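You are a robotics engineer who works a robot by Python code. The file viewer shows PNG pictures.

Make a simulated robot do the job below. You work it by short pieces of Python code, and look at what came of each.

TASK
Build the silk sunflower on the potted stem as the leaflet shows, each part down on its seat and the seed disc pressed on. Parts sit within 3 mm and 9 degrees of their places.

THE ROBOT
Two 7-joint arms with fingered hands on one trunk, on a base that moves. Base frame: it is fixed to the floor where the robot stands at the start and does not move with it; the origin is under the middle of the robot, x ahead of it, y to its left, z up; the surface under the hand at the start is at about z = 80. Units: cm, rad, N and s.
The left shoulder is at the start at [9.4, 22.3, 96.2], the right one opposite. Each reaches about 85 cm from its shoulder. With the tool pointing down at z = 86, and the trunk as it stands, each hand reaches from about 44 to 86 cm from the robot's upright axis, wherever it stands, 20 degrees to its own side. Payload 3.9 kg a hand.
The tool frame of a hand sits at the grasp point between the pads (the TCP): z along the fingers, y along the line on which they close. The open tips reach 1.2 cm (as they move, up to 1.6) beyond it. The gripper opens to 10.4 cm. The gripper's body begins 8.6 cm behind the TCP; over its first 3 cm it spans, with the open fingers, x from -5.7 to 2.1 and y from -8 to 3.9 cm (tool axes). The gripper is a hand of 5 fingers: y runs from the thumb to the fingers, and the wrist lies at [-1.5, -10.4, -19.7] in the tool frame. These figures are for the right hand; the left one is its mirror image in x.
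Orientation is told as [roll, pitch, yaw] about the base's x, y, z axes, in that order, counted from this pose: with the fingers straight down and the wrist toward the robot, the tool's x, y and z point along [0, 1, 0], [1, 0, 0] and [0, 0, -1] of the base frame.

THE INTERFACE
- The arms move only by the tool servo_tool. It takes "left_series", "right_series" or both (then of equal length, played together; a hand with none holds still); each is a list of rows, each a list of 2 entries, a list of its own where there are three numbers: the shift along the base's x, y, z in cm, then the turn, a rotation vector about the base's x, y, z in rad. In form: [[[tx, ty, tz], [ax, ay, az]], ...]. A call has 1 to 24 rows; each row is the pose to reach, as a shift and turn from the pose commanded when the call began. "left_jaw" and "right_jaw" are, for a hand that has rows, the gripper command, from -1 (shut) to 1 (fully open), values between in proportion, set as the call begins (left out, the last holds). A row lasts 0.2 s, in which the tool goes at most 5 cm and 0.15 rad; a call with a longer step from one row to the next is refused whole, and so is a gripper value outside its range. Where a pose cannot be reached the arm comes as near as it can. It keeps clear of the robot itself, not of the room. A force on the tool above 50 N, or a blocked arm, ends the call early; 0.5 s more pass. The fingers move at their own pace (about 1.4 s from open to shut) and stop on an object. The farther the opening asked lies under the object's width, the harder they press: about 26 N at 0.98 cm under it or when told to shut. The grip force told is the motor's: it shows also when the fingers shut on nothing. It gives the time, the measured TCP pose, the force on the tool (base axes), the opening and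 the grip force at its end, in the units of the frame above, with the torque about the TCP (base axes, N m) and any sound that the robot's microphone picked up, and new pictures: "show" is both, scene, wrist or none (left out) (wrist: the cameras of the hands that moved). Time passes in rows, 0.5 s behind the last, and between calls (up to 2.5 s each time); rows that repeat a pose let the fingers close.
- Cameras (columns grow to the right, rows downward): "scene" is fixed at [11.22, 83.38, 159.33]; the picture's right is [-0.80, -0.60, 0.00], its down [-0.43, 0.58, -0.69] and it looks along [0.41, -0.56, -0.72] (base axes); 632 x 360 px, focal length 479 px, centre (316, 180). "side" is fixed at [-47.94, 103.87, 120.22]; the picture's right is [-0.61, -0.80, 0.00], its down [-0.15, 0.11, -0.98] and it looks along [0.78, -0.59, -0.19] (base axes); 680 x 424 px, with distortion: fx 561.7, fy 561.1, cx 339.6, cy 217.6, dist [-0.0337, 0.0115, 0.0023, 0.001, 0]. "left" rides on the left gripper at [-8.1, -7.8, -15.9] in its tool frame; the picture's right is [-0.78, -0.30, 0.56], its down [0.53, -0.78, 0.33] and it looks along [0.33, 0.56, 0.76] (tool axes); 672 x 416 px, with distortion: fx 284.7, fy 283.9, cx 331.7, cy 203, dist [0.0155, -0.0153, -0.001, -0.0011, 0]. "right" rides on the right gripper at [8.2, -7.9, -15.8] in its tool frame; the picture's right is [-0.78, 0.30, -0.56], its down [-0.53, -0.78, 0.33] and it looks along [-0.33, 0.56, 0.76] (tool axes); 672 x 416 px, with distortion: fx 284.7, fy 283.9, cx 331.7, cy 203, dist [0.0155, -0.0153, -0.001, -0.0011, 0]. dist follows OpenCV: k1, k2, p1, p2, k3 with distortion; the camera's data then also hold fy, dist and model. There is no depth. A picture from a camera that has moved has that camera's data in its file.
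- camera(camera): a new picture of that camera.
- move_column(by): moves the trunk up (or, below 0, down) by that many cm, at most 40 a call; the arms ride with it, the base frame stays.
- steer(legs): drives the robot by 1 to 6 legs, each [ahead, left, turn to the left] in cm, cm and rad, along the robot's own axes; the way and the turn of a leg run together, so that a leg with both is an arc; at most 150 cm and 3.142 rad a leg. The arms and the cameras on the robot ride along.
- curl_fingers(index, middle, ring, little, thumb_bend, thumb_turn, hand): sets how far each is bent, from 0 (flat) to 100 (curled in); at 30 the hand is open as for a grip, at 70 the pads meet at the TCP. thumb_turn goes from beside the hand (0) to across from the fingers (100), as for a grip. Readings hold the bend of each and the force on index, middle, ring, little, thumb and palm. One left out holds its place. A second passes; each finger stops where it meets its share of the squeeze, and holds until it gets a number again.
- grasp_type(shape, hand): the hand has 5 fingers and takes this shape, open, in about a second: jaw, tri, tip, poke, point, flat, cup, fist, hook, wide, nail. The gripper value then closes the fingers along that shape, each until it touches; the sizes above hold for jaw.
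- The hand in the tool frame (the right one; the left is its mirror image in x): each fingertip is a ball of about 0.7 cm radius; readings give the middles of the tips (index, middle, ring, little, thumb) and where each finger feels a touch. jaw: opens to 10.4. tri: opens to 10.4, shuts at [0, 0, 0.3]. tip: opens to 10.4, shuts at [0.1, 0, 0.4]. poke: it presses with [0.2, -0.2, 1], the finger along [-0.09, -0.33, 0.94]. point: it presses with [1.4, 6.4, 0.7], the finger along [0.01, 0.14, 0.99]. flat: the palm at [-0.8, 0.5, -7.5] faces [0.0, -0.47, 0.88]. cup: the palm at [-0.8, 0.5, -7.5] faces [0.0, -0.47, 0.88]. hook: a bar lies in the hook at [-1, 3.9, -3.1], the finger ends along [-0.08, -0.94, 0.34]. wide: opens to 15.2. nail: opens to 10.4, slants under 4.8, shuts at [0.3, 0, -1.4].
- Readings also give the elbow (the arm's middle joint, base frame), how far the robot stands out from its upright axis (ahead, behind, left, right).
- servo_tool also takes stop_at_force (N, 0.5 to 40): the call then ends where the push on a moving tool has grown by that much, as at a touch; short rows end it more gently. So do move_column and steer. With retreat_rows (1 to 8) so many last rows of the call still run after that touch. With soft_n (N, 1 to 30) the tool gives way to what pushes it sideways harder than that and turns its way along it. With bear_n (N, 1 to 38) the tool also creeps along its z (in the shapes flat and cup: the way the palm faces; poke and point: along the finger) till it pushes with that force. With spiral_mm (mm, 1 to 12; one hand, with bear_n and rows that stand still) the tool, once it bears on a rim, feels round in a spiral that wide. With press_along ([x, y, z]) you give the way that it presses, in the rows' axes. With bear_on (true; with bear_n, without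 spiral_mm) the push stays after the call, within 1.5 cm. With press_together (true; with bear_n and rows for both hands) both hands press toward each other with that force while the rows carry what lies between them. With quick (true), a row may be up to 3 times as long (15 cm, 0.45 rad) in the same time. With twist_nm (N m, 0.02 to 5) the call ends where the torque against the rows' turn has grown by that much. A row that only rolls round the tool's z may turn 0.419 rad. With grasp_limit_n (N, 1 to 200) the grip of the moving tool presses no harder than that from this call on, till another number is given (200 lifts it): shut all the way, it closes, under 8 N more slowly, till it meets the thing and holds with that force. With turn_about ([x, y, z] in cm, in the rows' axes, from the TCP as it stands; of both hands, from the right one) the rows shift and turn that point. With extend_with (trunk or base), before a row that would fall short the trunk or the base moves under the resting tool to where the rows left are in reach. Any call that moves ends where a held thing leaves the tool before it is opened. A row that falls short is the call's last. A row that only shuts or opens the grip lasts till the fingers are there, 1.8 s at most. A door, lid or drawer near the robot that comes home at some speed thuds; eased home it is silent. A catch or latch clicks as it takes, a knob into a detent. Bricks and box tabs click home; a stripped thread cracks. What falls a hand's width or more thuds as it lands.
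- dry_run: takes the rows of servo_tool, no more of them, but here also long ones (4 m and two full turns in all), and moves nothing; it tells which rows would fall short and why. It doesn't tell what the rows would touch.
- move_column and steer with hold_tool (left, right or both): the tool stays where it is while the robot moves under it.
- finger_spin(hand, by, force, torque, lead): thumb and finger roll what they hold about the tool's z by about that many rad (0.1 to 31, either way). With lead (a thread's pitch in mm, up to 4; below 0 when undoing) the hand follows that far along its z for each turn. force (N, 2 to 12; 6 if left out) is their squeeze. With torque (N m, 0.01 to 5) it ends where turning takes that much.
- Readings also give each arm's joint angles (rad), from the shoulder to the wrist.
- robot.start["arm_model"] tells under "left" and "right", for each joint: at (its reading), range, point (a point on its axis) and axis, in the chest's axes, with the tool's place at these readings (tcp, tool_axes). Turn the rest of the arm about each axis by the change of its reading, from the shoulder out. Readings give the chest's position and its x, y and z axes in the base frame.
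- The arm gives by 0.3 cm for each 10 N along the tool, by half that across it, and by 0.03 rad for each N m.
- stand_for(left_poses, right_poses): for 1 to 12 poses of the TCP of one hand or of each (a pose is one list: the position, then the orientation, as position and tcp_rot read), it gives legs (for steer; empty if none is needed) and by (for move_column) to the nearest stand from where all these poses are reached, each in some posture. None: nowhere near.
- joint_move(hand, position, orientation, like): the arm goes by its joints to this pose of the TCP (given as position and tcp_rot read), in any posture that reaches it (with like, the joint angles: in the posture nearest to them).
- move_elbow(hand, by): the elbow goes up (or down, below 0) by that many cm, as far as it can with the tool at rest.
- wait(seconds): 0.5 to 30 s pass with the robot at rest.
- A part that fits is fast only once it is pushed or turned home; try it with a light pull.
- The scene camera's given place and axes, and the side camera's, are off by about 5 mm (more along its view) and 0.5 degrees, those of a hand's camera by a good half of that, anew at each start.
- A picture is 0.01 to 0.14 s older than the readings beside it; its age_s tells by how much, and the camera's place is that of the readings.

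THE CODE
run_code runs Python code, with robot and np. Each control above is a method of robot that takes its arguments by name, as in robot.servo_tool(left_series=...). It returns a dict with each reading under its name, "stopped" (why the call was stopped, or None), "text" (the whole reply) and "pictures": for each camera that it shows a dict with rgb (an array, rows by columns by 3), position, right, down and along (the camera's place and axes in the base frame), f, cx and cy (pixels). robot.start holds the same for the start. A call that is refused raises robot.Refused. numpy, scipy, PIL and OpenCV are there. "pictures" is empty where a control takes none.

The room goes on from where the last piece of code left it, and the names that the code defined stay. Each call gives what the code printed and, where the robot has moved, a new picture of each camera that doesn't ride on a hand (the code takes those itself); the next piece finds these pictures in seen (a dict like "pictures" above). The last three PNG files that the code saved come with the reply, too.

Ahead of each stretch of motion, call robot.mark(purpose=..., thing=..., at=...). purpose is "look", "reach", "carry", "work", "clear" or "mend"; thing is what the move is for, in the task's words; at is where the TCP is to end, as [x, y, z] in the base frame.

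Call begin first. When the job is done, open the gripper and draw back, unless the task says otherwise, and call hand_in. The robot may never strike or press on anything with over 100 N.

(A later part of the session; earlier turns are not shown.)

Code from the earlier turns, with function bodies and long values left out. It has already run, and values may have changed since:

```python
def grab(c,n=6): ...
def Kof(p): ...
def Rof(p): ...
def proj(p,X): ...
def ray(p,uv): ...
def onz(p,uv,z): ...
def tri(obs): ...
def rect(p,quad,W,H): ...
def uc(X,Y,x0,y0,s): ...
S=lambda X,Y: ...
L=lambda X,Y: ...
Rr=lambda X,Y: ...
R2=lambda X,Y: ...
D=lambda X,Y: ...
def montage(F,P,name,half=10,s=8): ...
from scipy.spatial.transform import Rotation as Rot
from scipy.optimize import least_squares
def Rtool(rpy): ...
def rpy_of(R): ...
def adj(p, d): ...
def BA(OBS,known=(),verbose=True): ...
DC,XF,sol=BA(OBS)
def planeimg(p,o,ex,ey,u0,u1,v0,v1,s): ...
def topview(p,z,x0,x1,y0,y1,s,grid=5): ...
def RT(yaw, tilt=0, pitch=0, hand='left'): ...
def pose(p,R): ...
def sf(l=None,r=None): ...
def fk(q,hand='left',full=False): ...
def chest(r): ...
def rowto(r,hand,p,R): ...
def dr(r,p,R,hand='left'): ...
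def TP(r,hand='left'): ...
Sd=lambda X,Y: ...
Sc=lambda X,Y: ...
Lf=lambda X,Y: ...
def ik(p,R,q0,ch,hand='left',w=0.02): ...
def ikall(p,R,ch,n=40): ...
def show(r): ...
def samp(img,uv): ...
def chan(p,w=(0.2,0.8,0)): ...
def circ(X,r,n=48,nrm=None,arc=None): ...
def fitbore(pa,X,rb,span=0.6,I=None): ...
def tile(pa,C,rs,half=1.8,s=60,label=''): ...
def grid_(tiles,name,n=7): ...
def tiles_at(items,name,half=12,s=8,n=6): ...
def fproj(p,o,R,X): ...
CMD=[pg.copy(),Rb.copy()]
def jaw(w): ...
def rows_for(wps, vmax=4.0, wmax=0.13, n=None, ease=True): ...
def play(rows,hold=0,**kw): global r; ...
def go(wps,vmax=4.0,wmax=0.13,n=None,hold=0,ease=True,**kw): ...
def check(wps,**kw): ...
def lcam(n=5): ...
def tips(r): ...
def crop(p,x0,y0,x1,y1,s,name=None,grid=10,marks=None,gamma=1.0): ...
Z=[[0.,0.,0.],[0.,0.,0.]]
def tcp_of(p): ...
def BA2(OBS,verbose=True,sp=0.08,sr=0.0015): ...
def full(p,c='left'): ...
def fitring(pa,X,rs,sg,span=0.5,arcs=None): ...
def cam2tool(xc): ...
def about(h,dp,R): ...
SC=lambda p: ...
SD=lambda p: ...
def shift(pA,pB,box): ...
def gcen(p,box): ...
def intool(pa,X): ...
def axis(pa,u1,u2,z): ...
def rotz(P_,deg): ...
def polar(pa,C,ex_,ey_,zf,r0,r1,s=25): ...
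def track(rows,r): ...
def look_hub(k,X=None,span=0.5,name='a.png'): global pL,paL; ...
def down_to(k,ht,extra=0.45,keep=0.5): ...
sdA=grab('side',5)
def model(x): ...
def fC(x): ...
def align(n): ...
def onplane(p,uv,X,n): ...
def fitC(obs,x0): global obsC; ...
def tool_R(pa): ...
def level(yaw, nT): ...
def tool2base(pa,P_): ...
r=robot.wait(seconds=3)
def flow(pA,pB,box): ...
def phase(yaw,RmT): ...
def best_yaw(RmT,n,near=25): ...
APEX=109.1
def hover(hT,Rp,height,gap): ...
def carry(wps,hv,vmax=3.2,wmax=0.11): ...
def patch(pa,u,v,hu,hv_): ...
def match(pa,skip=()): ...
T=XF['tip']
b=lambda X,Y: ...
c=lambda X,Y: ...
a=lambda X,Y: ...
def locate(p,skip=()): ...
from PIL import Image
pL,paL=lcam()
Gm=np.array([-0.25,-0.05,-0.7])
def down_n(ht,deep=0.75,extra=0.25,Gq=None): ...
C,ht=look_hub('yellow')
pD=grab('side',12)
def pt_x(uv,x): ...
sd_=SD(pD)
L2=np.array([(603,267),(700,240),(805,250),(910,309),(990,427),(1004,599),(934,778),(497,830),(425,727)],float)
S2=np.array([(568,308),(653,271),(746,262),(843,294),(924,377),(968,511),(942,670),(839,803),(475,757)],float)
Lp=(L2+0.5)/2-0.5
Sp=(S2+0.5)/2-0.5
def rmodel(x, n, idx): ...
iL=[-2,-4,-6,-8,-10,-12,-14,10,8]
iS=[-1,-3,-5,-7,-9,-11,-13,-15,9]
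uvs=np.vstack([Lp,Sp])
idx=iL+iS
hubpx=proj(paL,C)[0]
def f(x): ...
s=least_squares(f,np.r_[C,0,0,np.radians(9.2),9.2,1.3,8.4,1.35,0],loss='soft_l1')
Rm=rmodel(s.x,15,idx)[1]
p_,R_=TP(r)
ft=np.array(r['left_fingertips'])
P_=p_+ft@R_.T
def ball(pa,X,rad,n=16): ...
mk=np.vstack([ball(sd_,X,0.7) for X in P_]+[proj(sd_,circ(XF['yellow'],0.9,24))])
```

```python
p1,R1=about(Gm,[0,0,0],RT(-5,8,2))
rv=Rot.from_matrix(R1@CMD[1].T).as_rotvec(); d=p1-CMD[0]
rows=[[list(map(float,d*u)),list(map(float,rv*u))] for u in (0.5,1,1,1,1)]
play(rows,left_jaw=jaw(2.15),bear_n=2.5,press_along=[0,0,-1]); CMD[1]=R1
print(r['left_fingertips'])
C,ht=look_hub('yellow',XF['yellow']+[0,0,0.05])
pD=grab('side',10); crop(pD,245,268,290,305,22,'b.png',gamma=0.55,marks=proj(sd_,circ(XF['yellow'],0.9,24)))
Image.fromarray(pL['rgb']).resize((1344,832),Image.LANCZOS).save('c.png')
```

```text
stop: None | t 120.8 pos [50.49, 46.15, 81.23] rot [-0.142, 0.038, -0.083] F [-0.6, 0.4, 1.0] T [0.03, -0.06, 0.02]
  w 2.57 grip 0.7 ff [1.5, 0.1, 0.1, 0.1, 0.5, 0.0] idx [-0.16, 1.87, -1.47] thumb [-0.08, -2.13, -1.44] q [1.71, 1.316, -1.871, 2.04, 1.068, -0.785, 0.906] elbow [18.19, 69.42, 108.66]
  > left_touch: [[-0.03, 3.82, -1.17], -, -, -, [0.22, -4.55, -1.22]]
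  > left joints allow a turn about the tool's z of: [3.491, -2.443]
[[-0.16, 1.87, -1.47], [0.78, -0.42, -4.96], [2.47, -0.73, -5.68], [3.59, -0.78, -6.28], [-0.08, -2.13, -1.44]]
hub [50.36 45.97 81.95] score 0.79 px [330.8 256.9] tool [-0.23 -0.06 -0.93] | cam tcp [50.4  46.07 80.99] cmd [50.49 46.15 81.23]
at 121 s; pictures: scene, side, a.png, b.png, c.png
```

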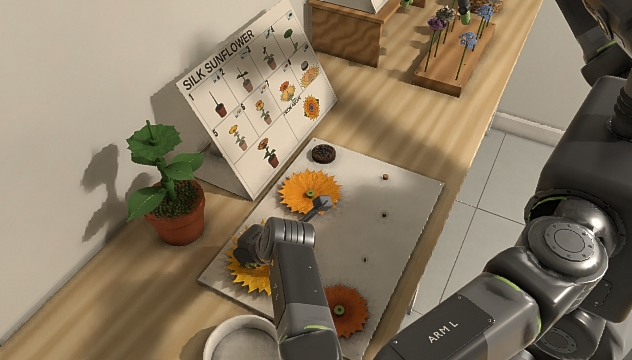

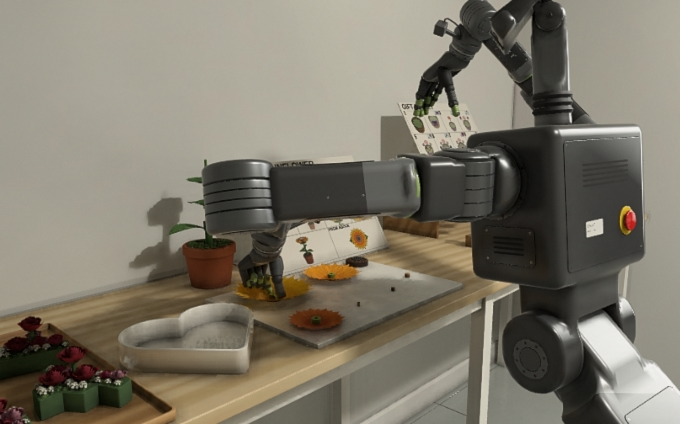

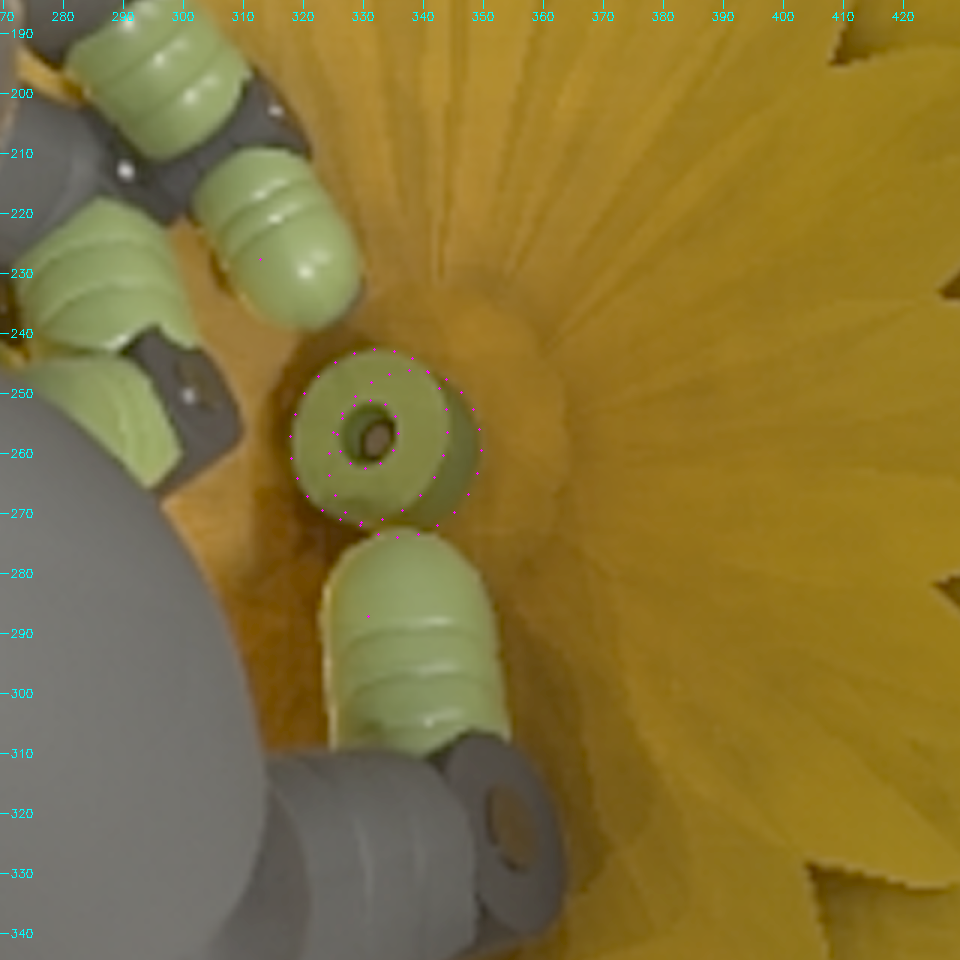

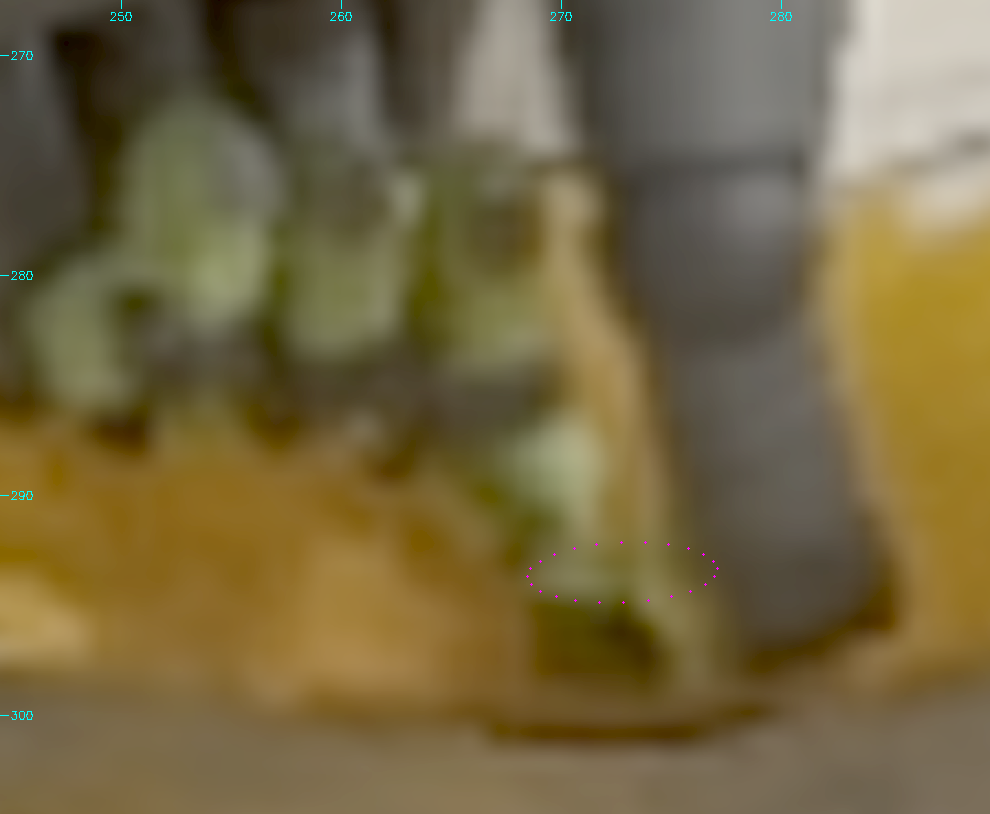

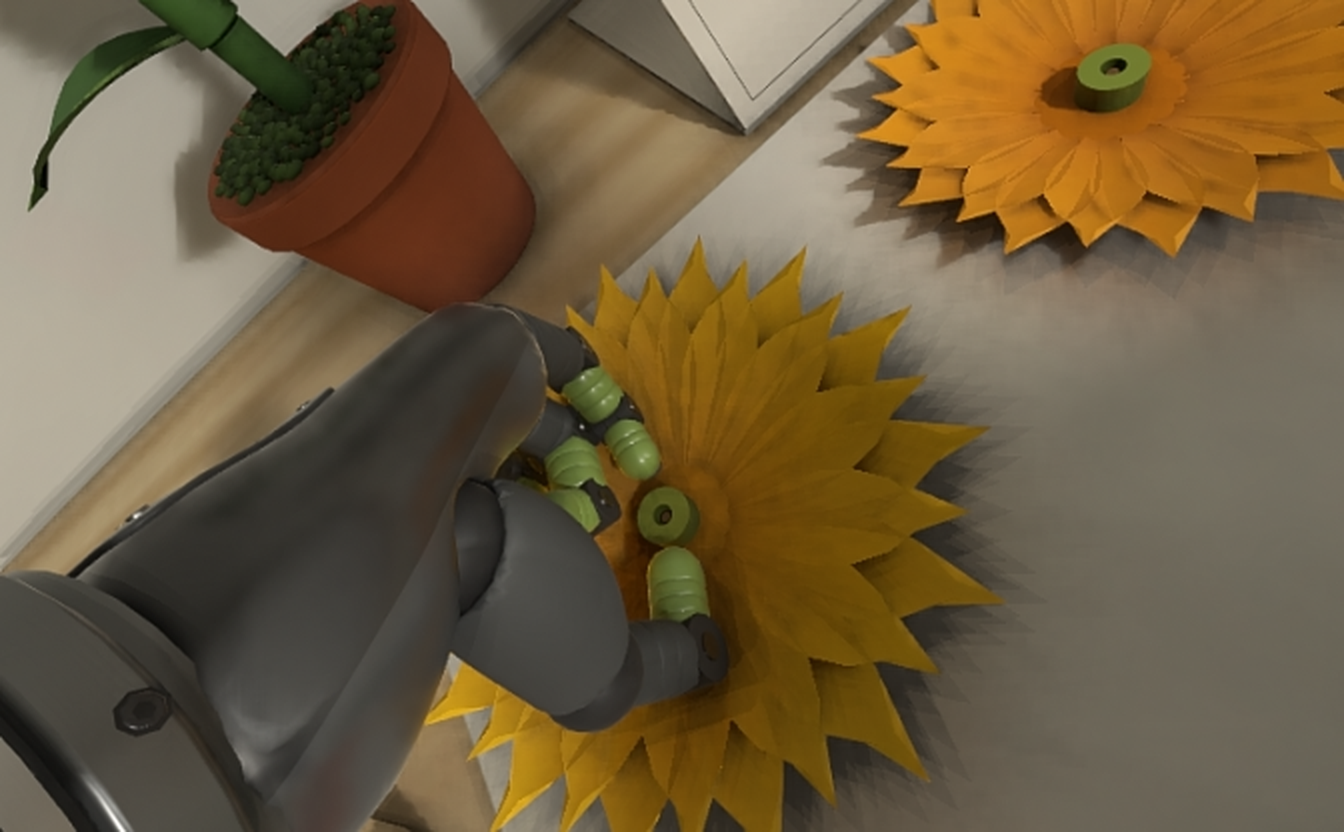

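```python
play([Z]*5,left_jaw=jaw(2.0),grasp_limit_n=5,bear_n=3,press_along=[0,0,-1]); CMD[1]=R1
C,ht=look_hub('yellow',XF['yellow']+[0,0,0.05],name='b.png')
play([Z]*5,left_jaw=-1,grasp_limit_n=5,bear_n=3,press_along=[0,0,-1]); CMD[1]=R1
print(r['left_fingertips'])
C,ht=look_hub('yellow',XF['yellow']+[0,0,0.05])
Image.fromarray(pL['rgb']).resize((1344,832),Image.LANCZOS).save('c.png')
```

```text
stop: None | t 122.6 pos [50.49, 46.15, 81.14] rot [-0.143, 0.037, -0.082] F [-1.6, 0.7, 3.8] T [-0.04, -0.05, 0.03]
  w 1.75 grip 0.7 ff [3.2, 0.0, 0.0, 0.1, 1.0, 0.0] idx [-0.37, 1.56, -1.43] thumb [-0.26, -1.74, -1.47] q [1.705, 1.314, -1.873, 2.039, 1.065, -0.78, 0.908] elbow [18.19, 69.42, 108.66]
  > left_touch: [[-0.11, 3.36, -1.28], -, -, -, [0.1, -4.16, -1.15]]
  > left joints allow a turn about the tool's z of: [3.491, -2.443]
hub [50.48 45.96 81.95] score 0.66 px [329.8 255.9] tool [-0.24 -0.02 -1.03] | cam tcp [50.47 46.05 80.9 ] cmd [50.49 46.15 81.14]
stop: None | t 123.7 pos [50.54, 46.16, 81.17] rot [-0.144, 0.036, -0.081] F [-0.6, 1.3, 3.9] T [-0.04, -0.05, 0.01]
  w 1.37 grip 4.6 ff [6.2, 0.1, 0.0, 0.1, 4.0, 0.1] idx [-0.39, 1.37, -1.29] thumb [-0.31, -1.42, -1.53] q [1.705, 1.314, -1.871, 2.039, 1.065, -0.78, 0.908] elbow [18.19, 69.42, 108.66]
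  > left_touch: [[-0.06, 0.9, -0.83], -, -, -, [-0.33, -0.85, -0.86]]
  > left joints allow a turn about the tool's z of: [3.491, -2.443]
[[-0.39, 1.37, -1.29], [0.81, -0.3, -5.62], [2.52, -0.64, -6.39], [3.71, -0.64, -6.92], [-0.31, -1.42, -1.53]]
hub [50.48 45.95 81.95] score 0.72 px [330.4 256.7] tool [-0.25 -0.07 -1.  ] | cam tcp [50.52 46.04 80.93] cmd [50.54 46.16 81.17]
at 124 s; pictures: scene, side, b.png, a.png, c.png
```

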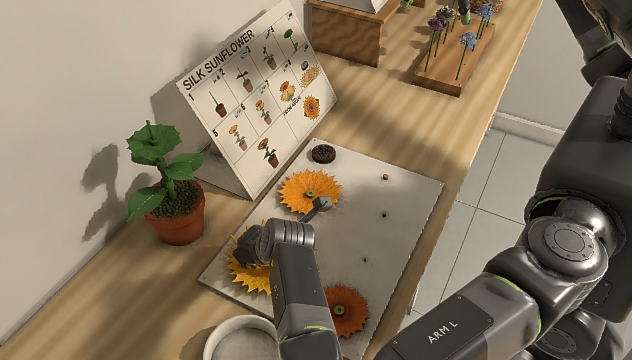

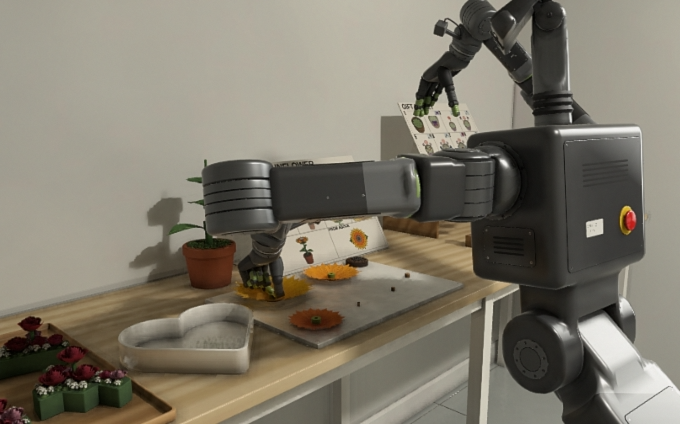

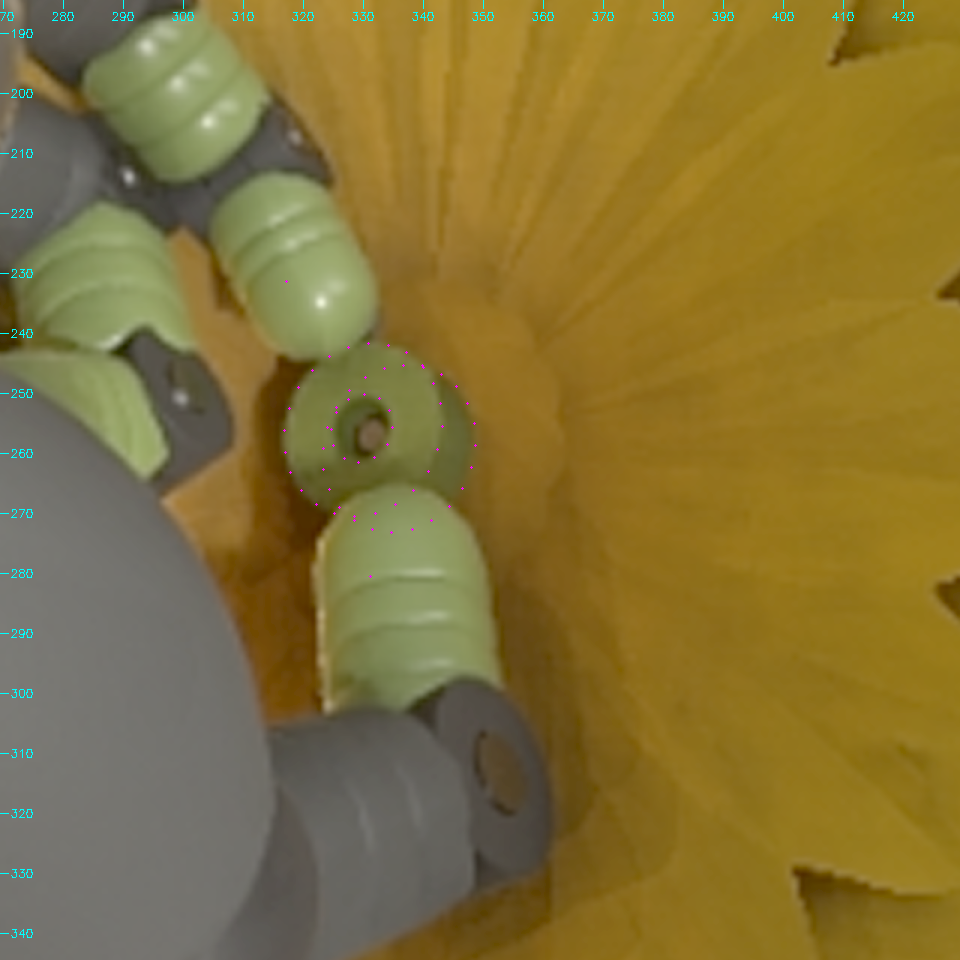

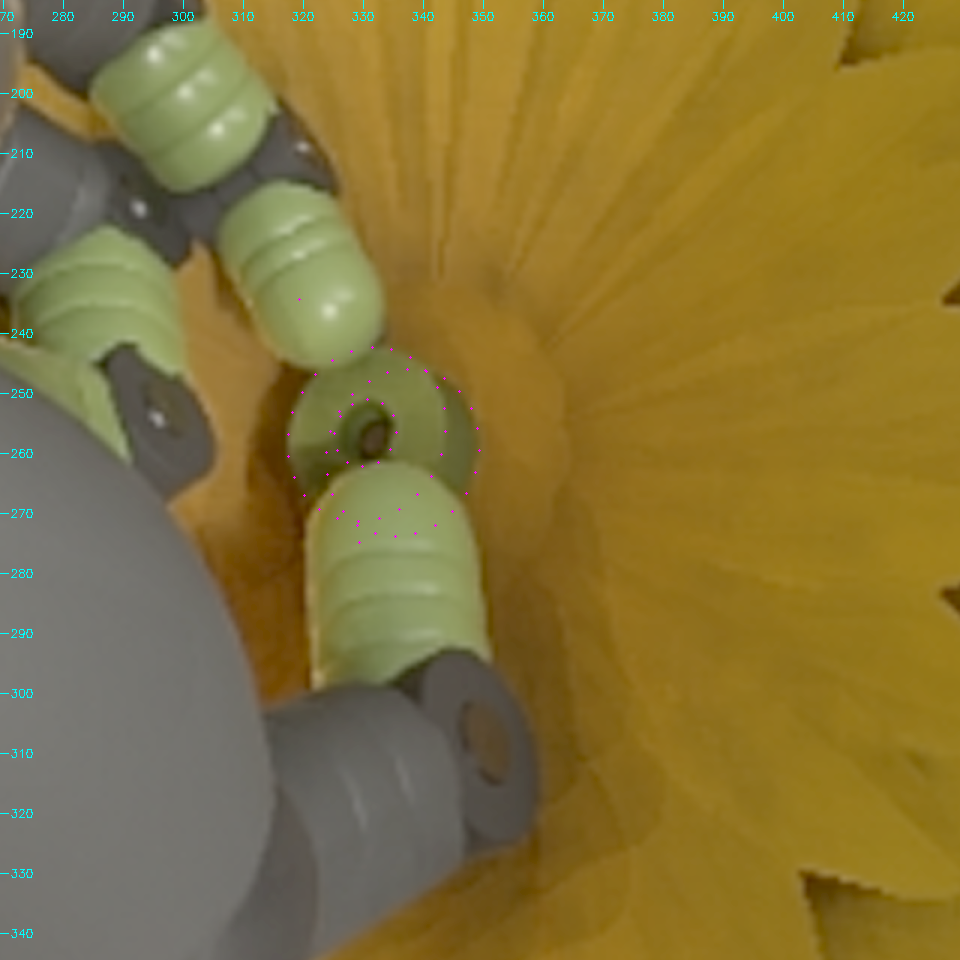

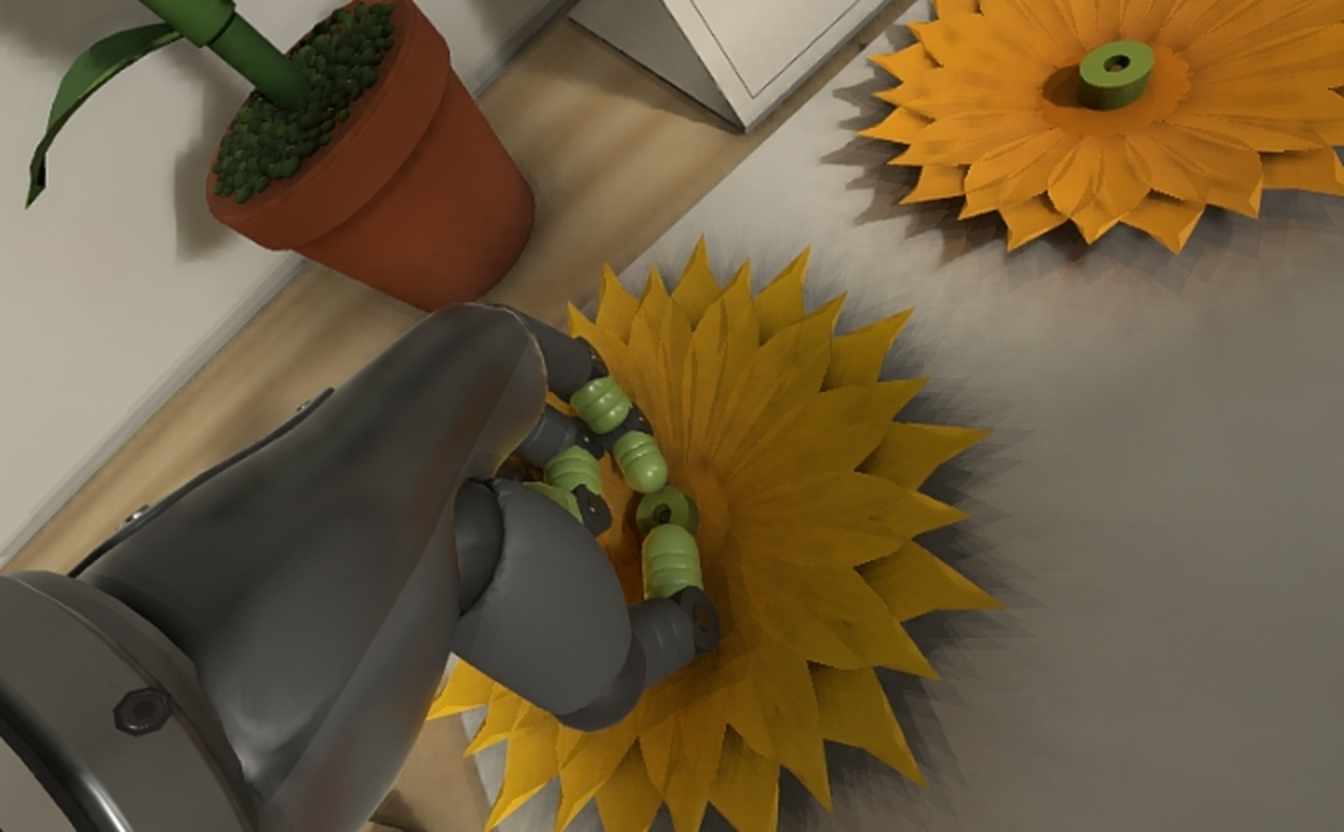

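```python
robot.mark(purpose='carry',thing='yellow petal ring',at=[71.6,50.5,104.9])
play([[[0,0,z],[0,0,0]] for z in (0.15,0.4,0.8,1.3,1.9,2.5,3.0)],grasp_limit_n=4)
print(r['left_fingertips'])
pL,paL=lcam()
X0=tool2base(paL,ht); C,ht=look_hub('yellow',X0,span=0.3)
Image.fromarray(pL['rgb']).resize((1344,832),Image.LANCZOS).save('c.png')
pD=grab('side',8); crop(pD,215,230,335,320,8,'b.png')
```

```text
stop: None | t 125.5 pos [50.41, 46.12, 84.01] rot [-0.144, 0.042, -0.082] F [-1.2, -0.4, -0.9] T [0.02, 0.01, -0.03]
  w 1.3 grip 3.0 ff [1.9, 0.1, 0.0, 0.0, 1.8, 0.0] idx [-0.26, 1.24, -1.38] thumb [-0.31, -1.42, -1.53] q [1.754, 1.333, -1.827, 2.061, 1.147, -0.853, 0.859] elbow [17.45, 69.59, 109.23]
  > left_touch: [[-0.01, 0.81, -0.81], -, -, -, [-0.2, -0.94, -0.91]]
  > left joints allow a turn about the tool's z of: [3.491, -2.269]
[[-0.26, 1.24, -1.38], [0.82, -0.31, -5.41], [2.48, -0.57, -6.2], [3.59, -0.8, -6.74], [-0.31, -1.42, -1.53]]
hub [50.33 45.92 84.96] score 0.64 px [330.9 257.3] tool [-0.26 -0.12 -0.99] | cam tcp [50.43 46.03 83.94] cmd [50.54 46.16 84.17]
at 126 s; pictures: scene, side, a.png, c.png, b.png
```

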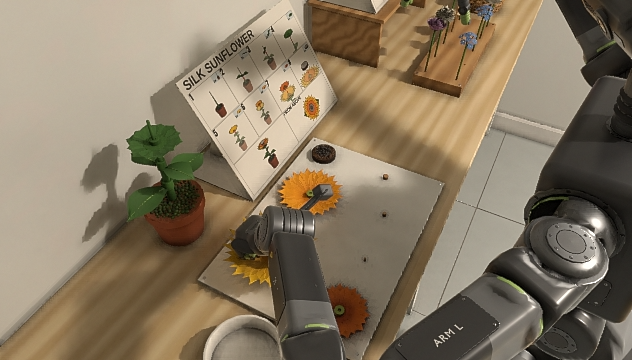

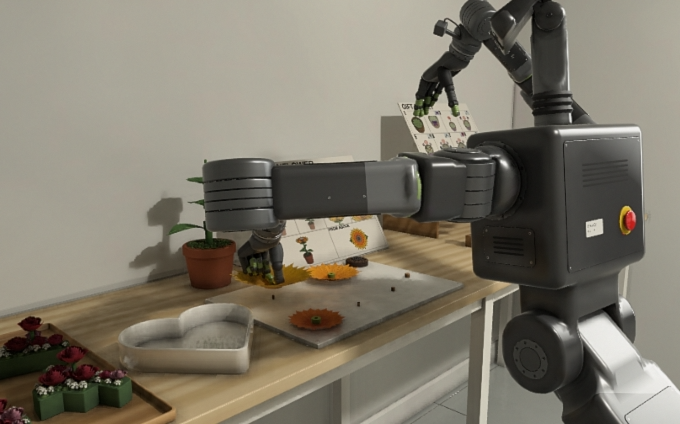

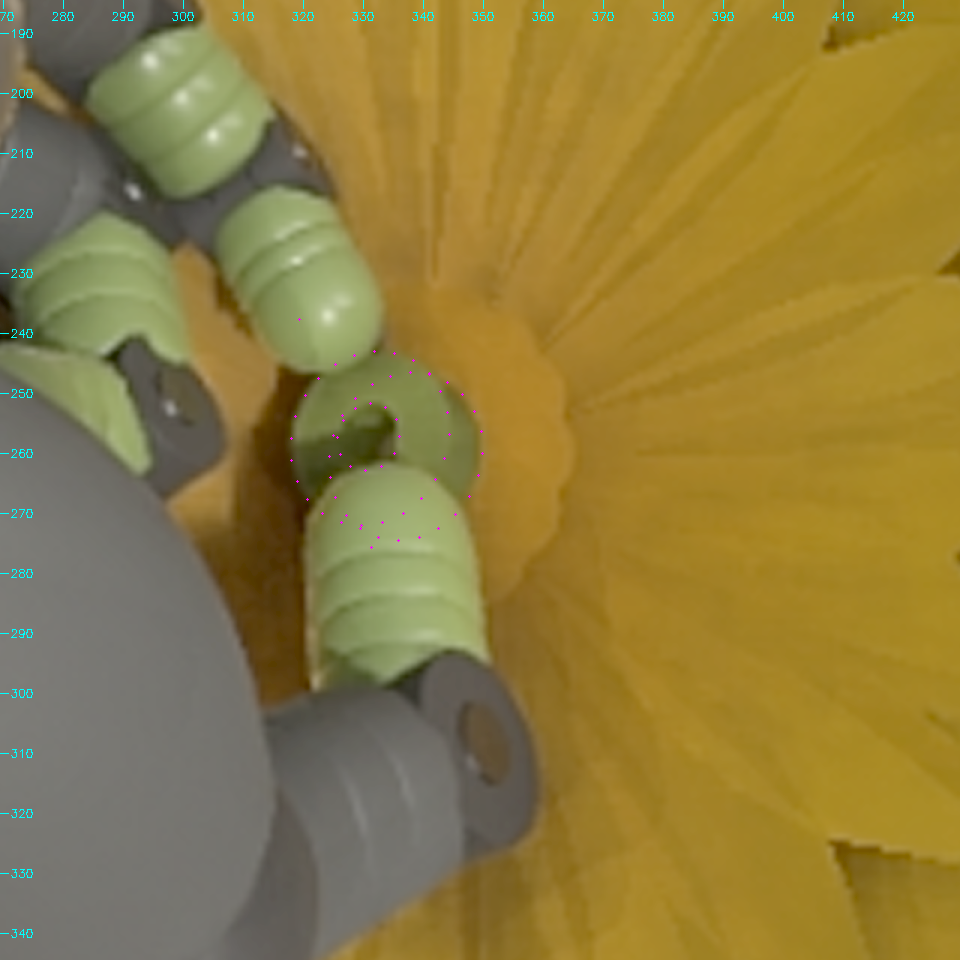

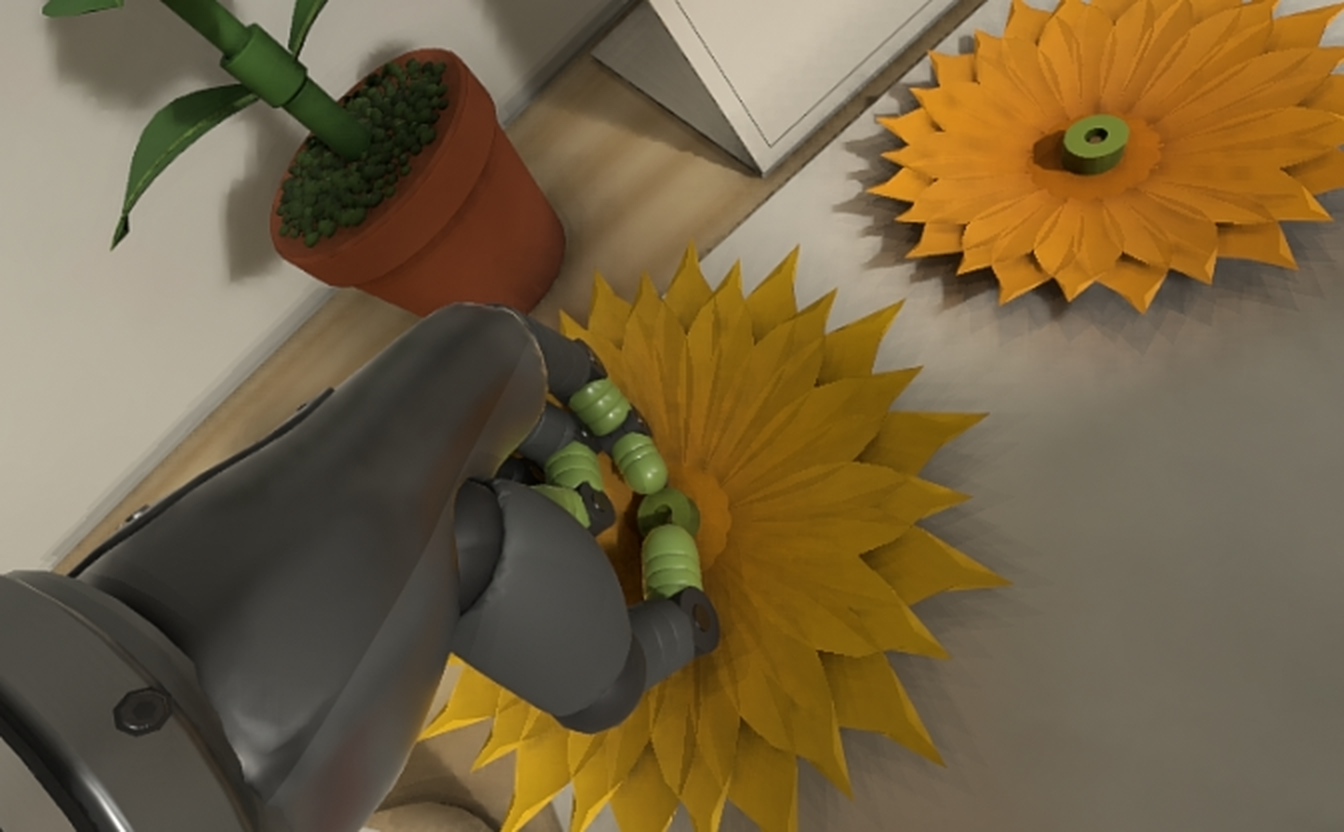

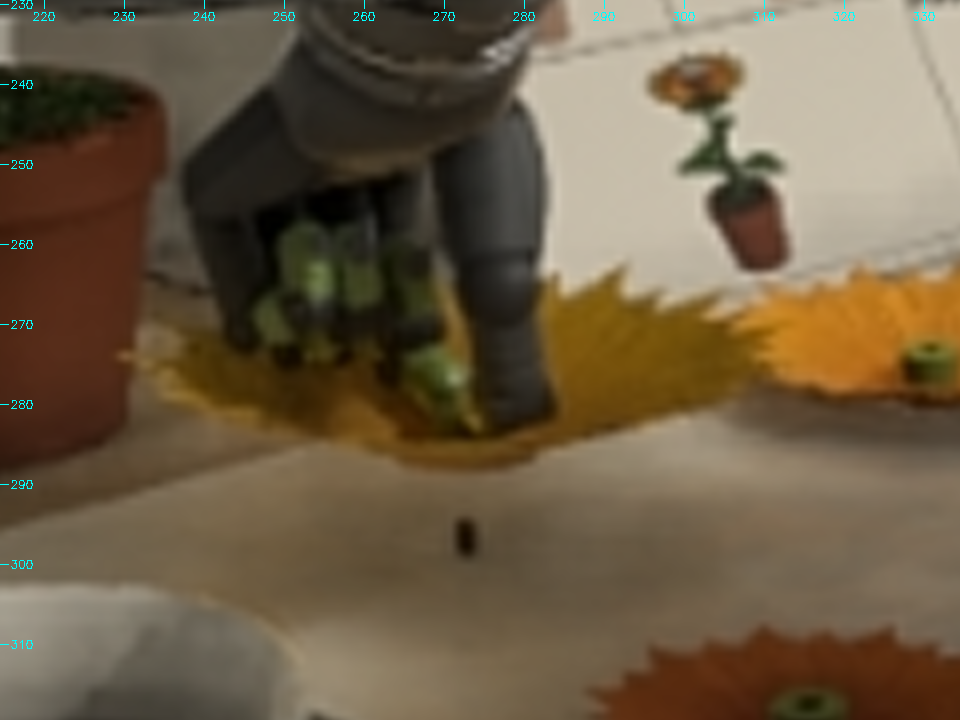

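```python
from scipy.ndimage import map_coordinates
def petalmap(p):
    a=p['f32']; return (a[...,0]-a[...,2])/(a[...,0]+a[...,2]+12)
def find_tips(pa,x,n,thr=0.42,win=9):
    M=petalmap(pa); idx=np.arange(2*n); Pm,R=rmodel(x,n,idx); uv=proj(pa,Pm)
    xi=x.copy(); xi[6]-=0.8; xi[8]-=0.8; ui=proj(pa,rmodel(xi,n,idx)[0]); out={}
    for i in idx:
        if not(8<uv[i,0]<664 and 8<uv[i,1]<408): continue
        d=uv[i]-ui[i]; d/=np.linalg.norm(d); t=np.array([-d[1],d[0]])
        a,b=np.meshgrid(np.arange(-win-3,win,0.2),np.arange(-win,win+.01,0.2),indexing='ij')
        Q=uv[i]+a[...,None]*d+b[...,None]*t; m=map_coordinates(M,[Q[...,1],Q[...,0]],order=1)>thr
        lab,nl=__import__('scipy.ndimage').ndimage.label(m)
        best=None
        for l in range(1,nl+1):
            mm=lab==l
            if not mm[0].any(): continue
            k=np.where(mm.any(1))[0].max()
            if k>=len(a)-2: continue
            js=np.where(mm[k])[0]
            if js.min()<2 or js.max()>mm.shape[1]-3: continue
            if k<15 or mm[k-12].sum()*0.2>6: continue
            q=Q[k,js].mean(0)+0.6*d
            if best is None or np.linalg.norm(q-uv[i])<np.linalg.norm(best-uv[i]): best=q
        if best is not None: out[i]=best
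    return out
def fit_ring(pa,x,n,hubpx=None,free=False,thr=0.42,wins=(9,5),zfix=None):
    x=x.copy()
    for win in wins:
        ob=find_tips(pa,x,n,thr,win); ii=list(ob); U=np.array([ob[i] for i in ii])
        def f(y):
            xx=np.r_[y,x[len(y):]]; e=(proj(pa,rmodel(xx,n,ii)[0])-U).ravel()
            if hubpx is not None: e=np.r_[e,2*(proj(pa,xx[:3])[0]-hubpx)]
            if zfix is not None: e=np.r_[e,50*(xx[2]-zfix)]
            return e
        s=least_squares(f,x[:10] if free else x[:6],loss='cauchy',f_scale=0.8); x[:len(s.x)]=s.x
    R=rmodel(x,n,[0])[1]
    print(len(ii),'tips, median err',np.median(np.abs(s.fun)).round(2),'centre',x[:3].round(2),'axis',R[:,2].round(3),'phase',round(np.degrees(np.arctan2(R[1,0],R[0,0])),1),'shape',x[6:10].round(2))
    return x,R,U
xY=s.x.copy(); xY[:3]=C; xY[3:6]=[0,0,np.radians(11)]
xY,Rm,U=fit_ring(paL,xY,15,proj(paL,C)[0],free=True,zfix=C[2])
hT=intool(paL,xY[:3]); RmT=tool_R(paL).T@Rm; print(hT.round(2),RmT[:,2].round(3))
crop(pL,200,105,520,416,3,'a.png',grid=20,marks=np.vstack([U]))
```

```text
17 tips, median err 0.35 centre [50.33 45.93 84.96] axis [ 0.012 -0.018  1.   ] phase 11.5 shape [9.06 1.69 8.33 1.46]
[-0.26 -0.13 -0.99] [-0.161 -0.026 -0.987]
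at 126 s; pictures: a.png
```

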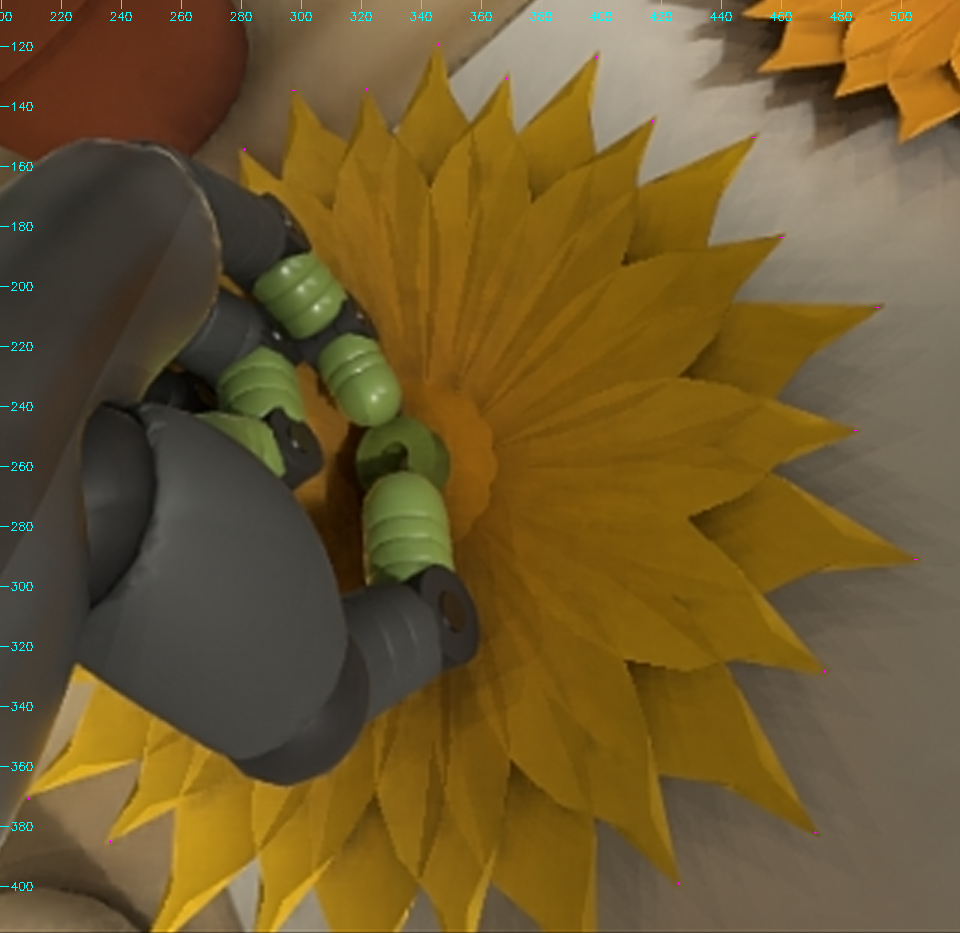

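```python
yw=best_yaw(RmT,15,26); nT=RmT[:,2]; Rp=level(yw,nT); hv=hover(hT,Rp,1.08,1.2); print(yw,hv.round(2))
wps=[(CMD[0]+[0,0.3,6],level(-3,nT)),(np.array([51.5,47.3,103]),level(6,nT)),(np.array([56,48.3,111.3]),level(13,nT)),(np.array([65,49.7,113.2]),level(yw-4,nT)),(hv+[0,0,2.6],Rp)]
rows=check(wps,vmax=3.2,wmax=0.11)
if len(rows)<=20:
    robot.mark(purpose='carry',thing='yellow petal ring',at=[float(round(v,1)) for v in hv-[0,0,5.5]])
    carry(wps,hv)
    pL,paL=lcam(8); pD=grab('side',10); pS=grab('scene',10)
    Image.fromarray(pL['rgb']).resize((1344,832),Image.LANCZOS).save('a.png')
    crop(pD,160,120,250,200,10,'b.png',gamma=0.7)
```

```text
22.97999449962134 [ 71.66  50.6  110.36]
16 rows: every row is in reach
20 rows
stop: None | t 129.8 pos [71.68, 50.46, 110.27] rot [-0.162, 0.029, 0.402] F [-0.1, 0.6, 0.2] T [-0.02, 0.01, 0.06]
  w 1.23 grip 2.9 ff [3.7, 0.0, 0.0, 0.1, 3.1, 0.0] idx [-0.26, 1.24, -1.38] thumb [-0.31, -1.42, -1.53] q [2.056, 0.677, -1.585, 0.949, 1.4, -1.349, 0.73] elbow [32.49, 57.26, 119.25]
  > left_touch: [[0.1, 0.8, -0.83], -, -, -, [-0.21, -0.92, -0.86]]
  > left joints allow a turn about the tool's z of: [1.047, -0.873]
at 130 s; pictures: scene, side, a.png, b.png
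```

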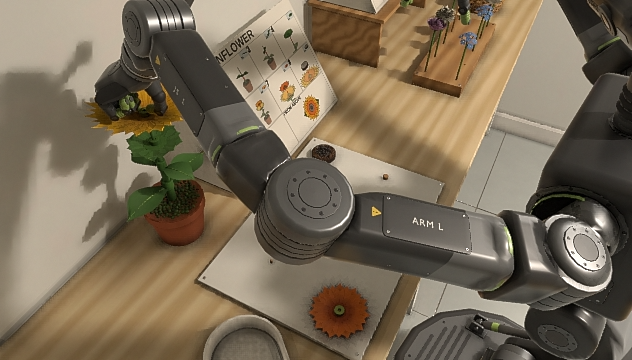

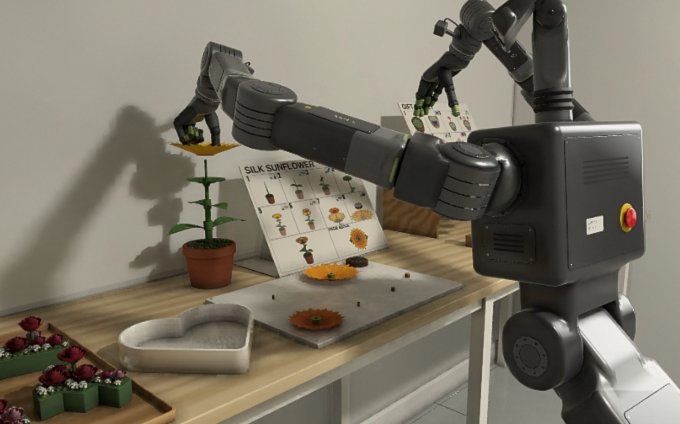

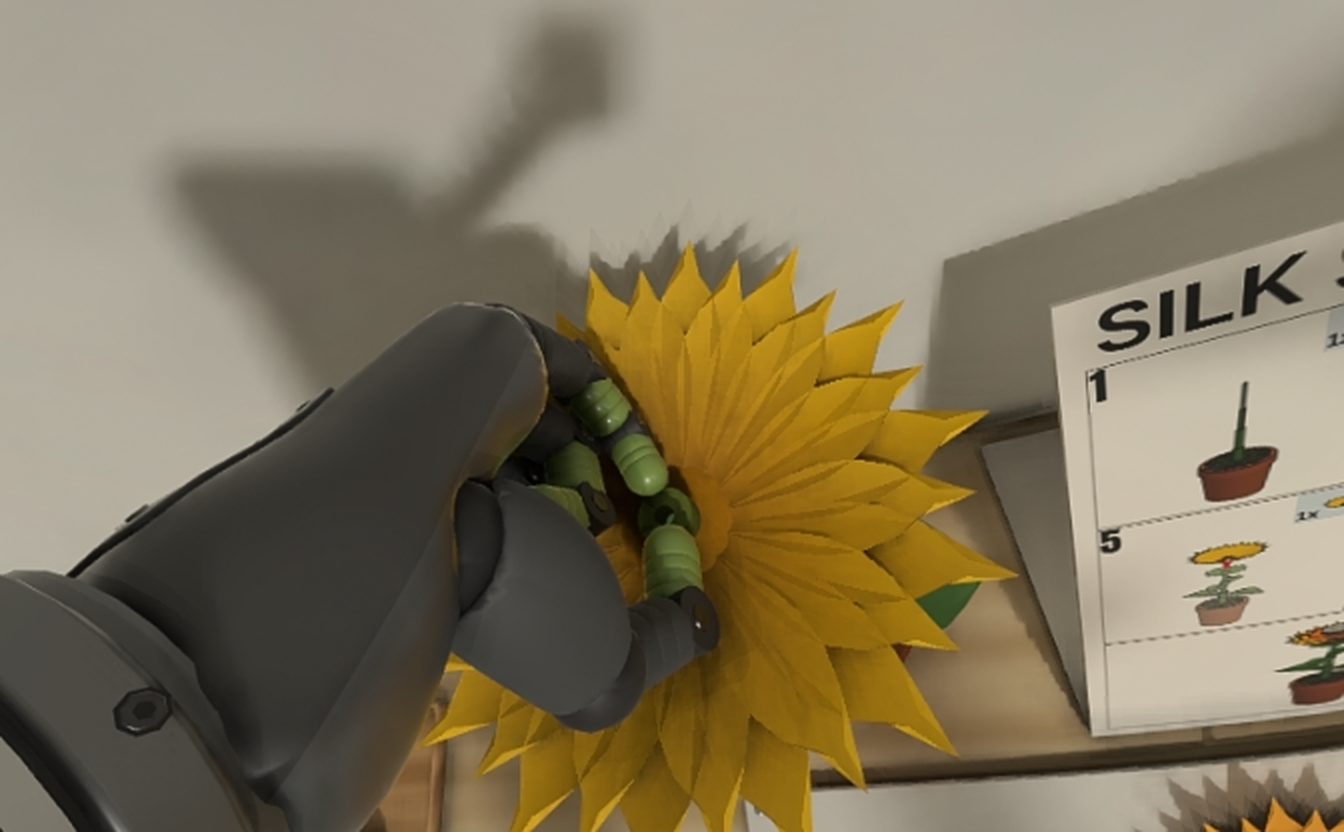

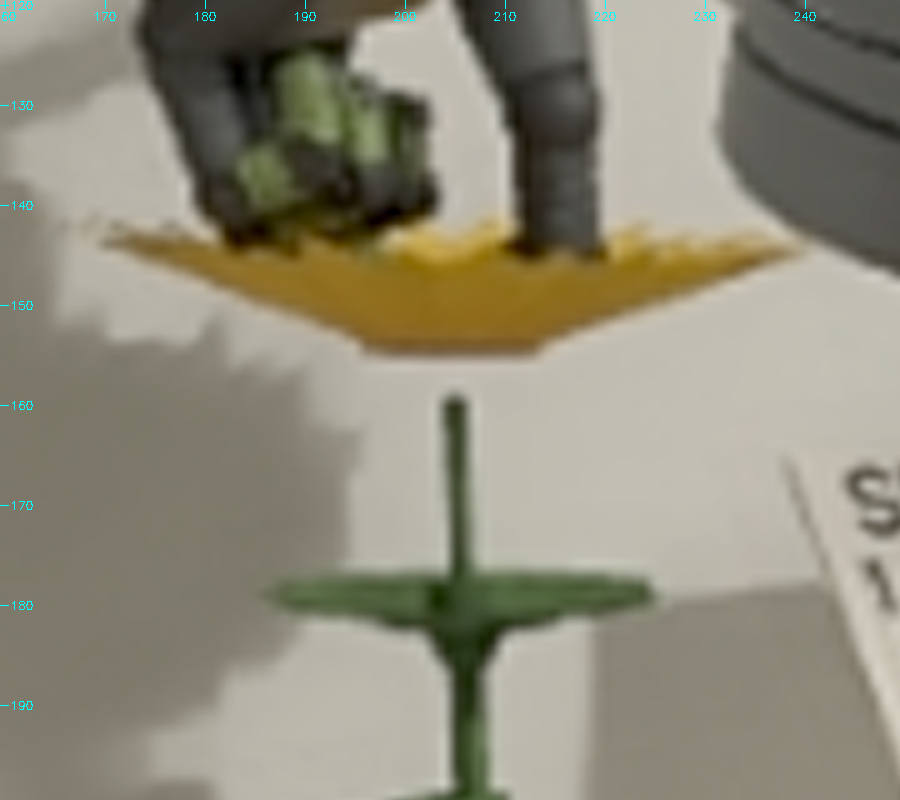

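```python
pa=locate(pL)
def ring_now(pa,x,hT,RmT,n,thr=0.42):
    x=x.copy(); x[:3]=tool2base(pa,hT); x[3:6]=Rot.from_matrix(tool_R(pa)@RmT).as_rotvec()
    x,Rm,U=fit_ring(pa,x,n,None,thr=thr,wins=(10,7,5))
    return x,Rm,U
xY,Rm,U=ring_now(pa,xY,hT,RmT,15)
print('in tool',intool(pa,xY[:3]).round(2),(tool_R(pa).T@Rm[:,2]).round(3))
B=xY[:3]-1.08*Rm[:,2]; print('bottom',B.round(2),'off',(B-T).round(2),'| tcp',tool2base(pa,[0,0,0]).round(2),'cmd',CMD[0].round(2))
crop(pL,200,105,520,416,3,'a.png',grid=20,marks=U)
sd_=SD(pD); sc_=SC(pS)
crop(pD,185,140,225,170,24,'b.png',gamma=0.7,marks=np.vstack([proj(sd_,circ(B,2.0,24,Rm[:,2])),proj(sd_,B),proj(sd_,circ(T,0.29,8)),proj(sd_,[T[0],T[1],APEX])]))
crop(pS,80,80,195,150,9,'c.png',gamma=0.7,marks=proj(sc_,rmodel(xY,15,np.arange(30))[0]))
```

```text
located on 8 patches [-0.097 -0.04   0.11   0.    -0.    -0.001] rms 0.14
17 tips, median err 0.44 centre [ 71.59  50.4  111.13] axis [ 0.011 -0.046  0.999] phase 40.7 shape [9.06 1.69 8.33 1.46]
in tool [-0.28 -0.14 -0.95] [-0.205 -0.037 -0.978]
bottom [ 71.58  50.45 110.05] off [-0.02 -0.02  1.2 ] | tcp [ 71.65  50.56 110.14] cmd [ 71.66  50.6  110.36]
at 130 s; pictures: a.png, b.png, c.png
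```

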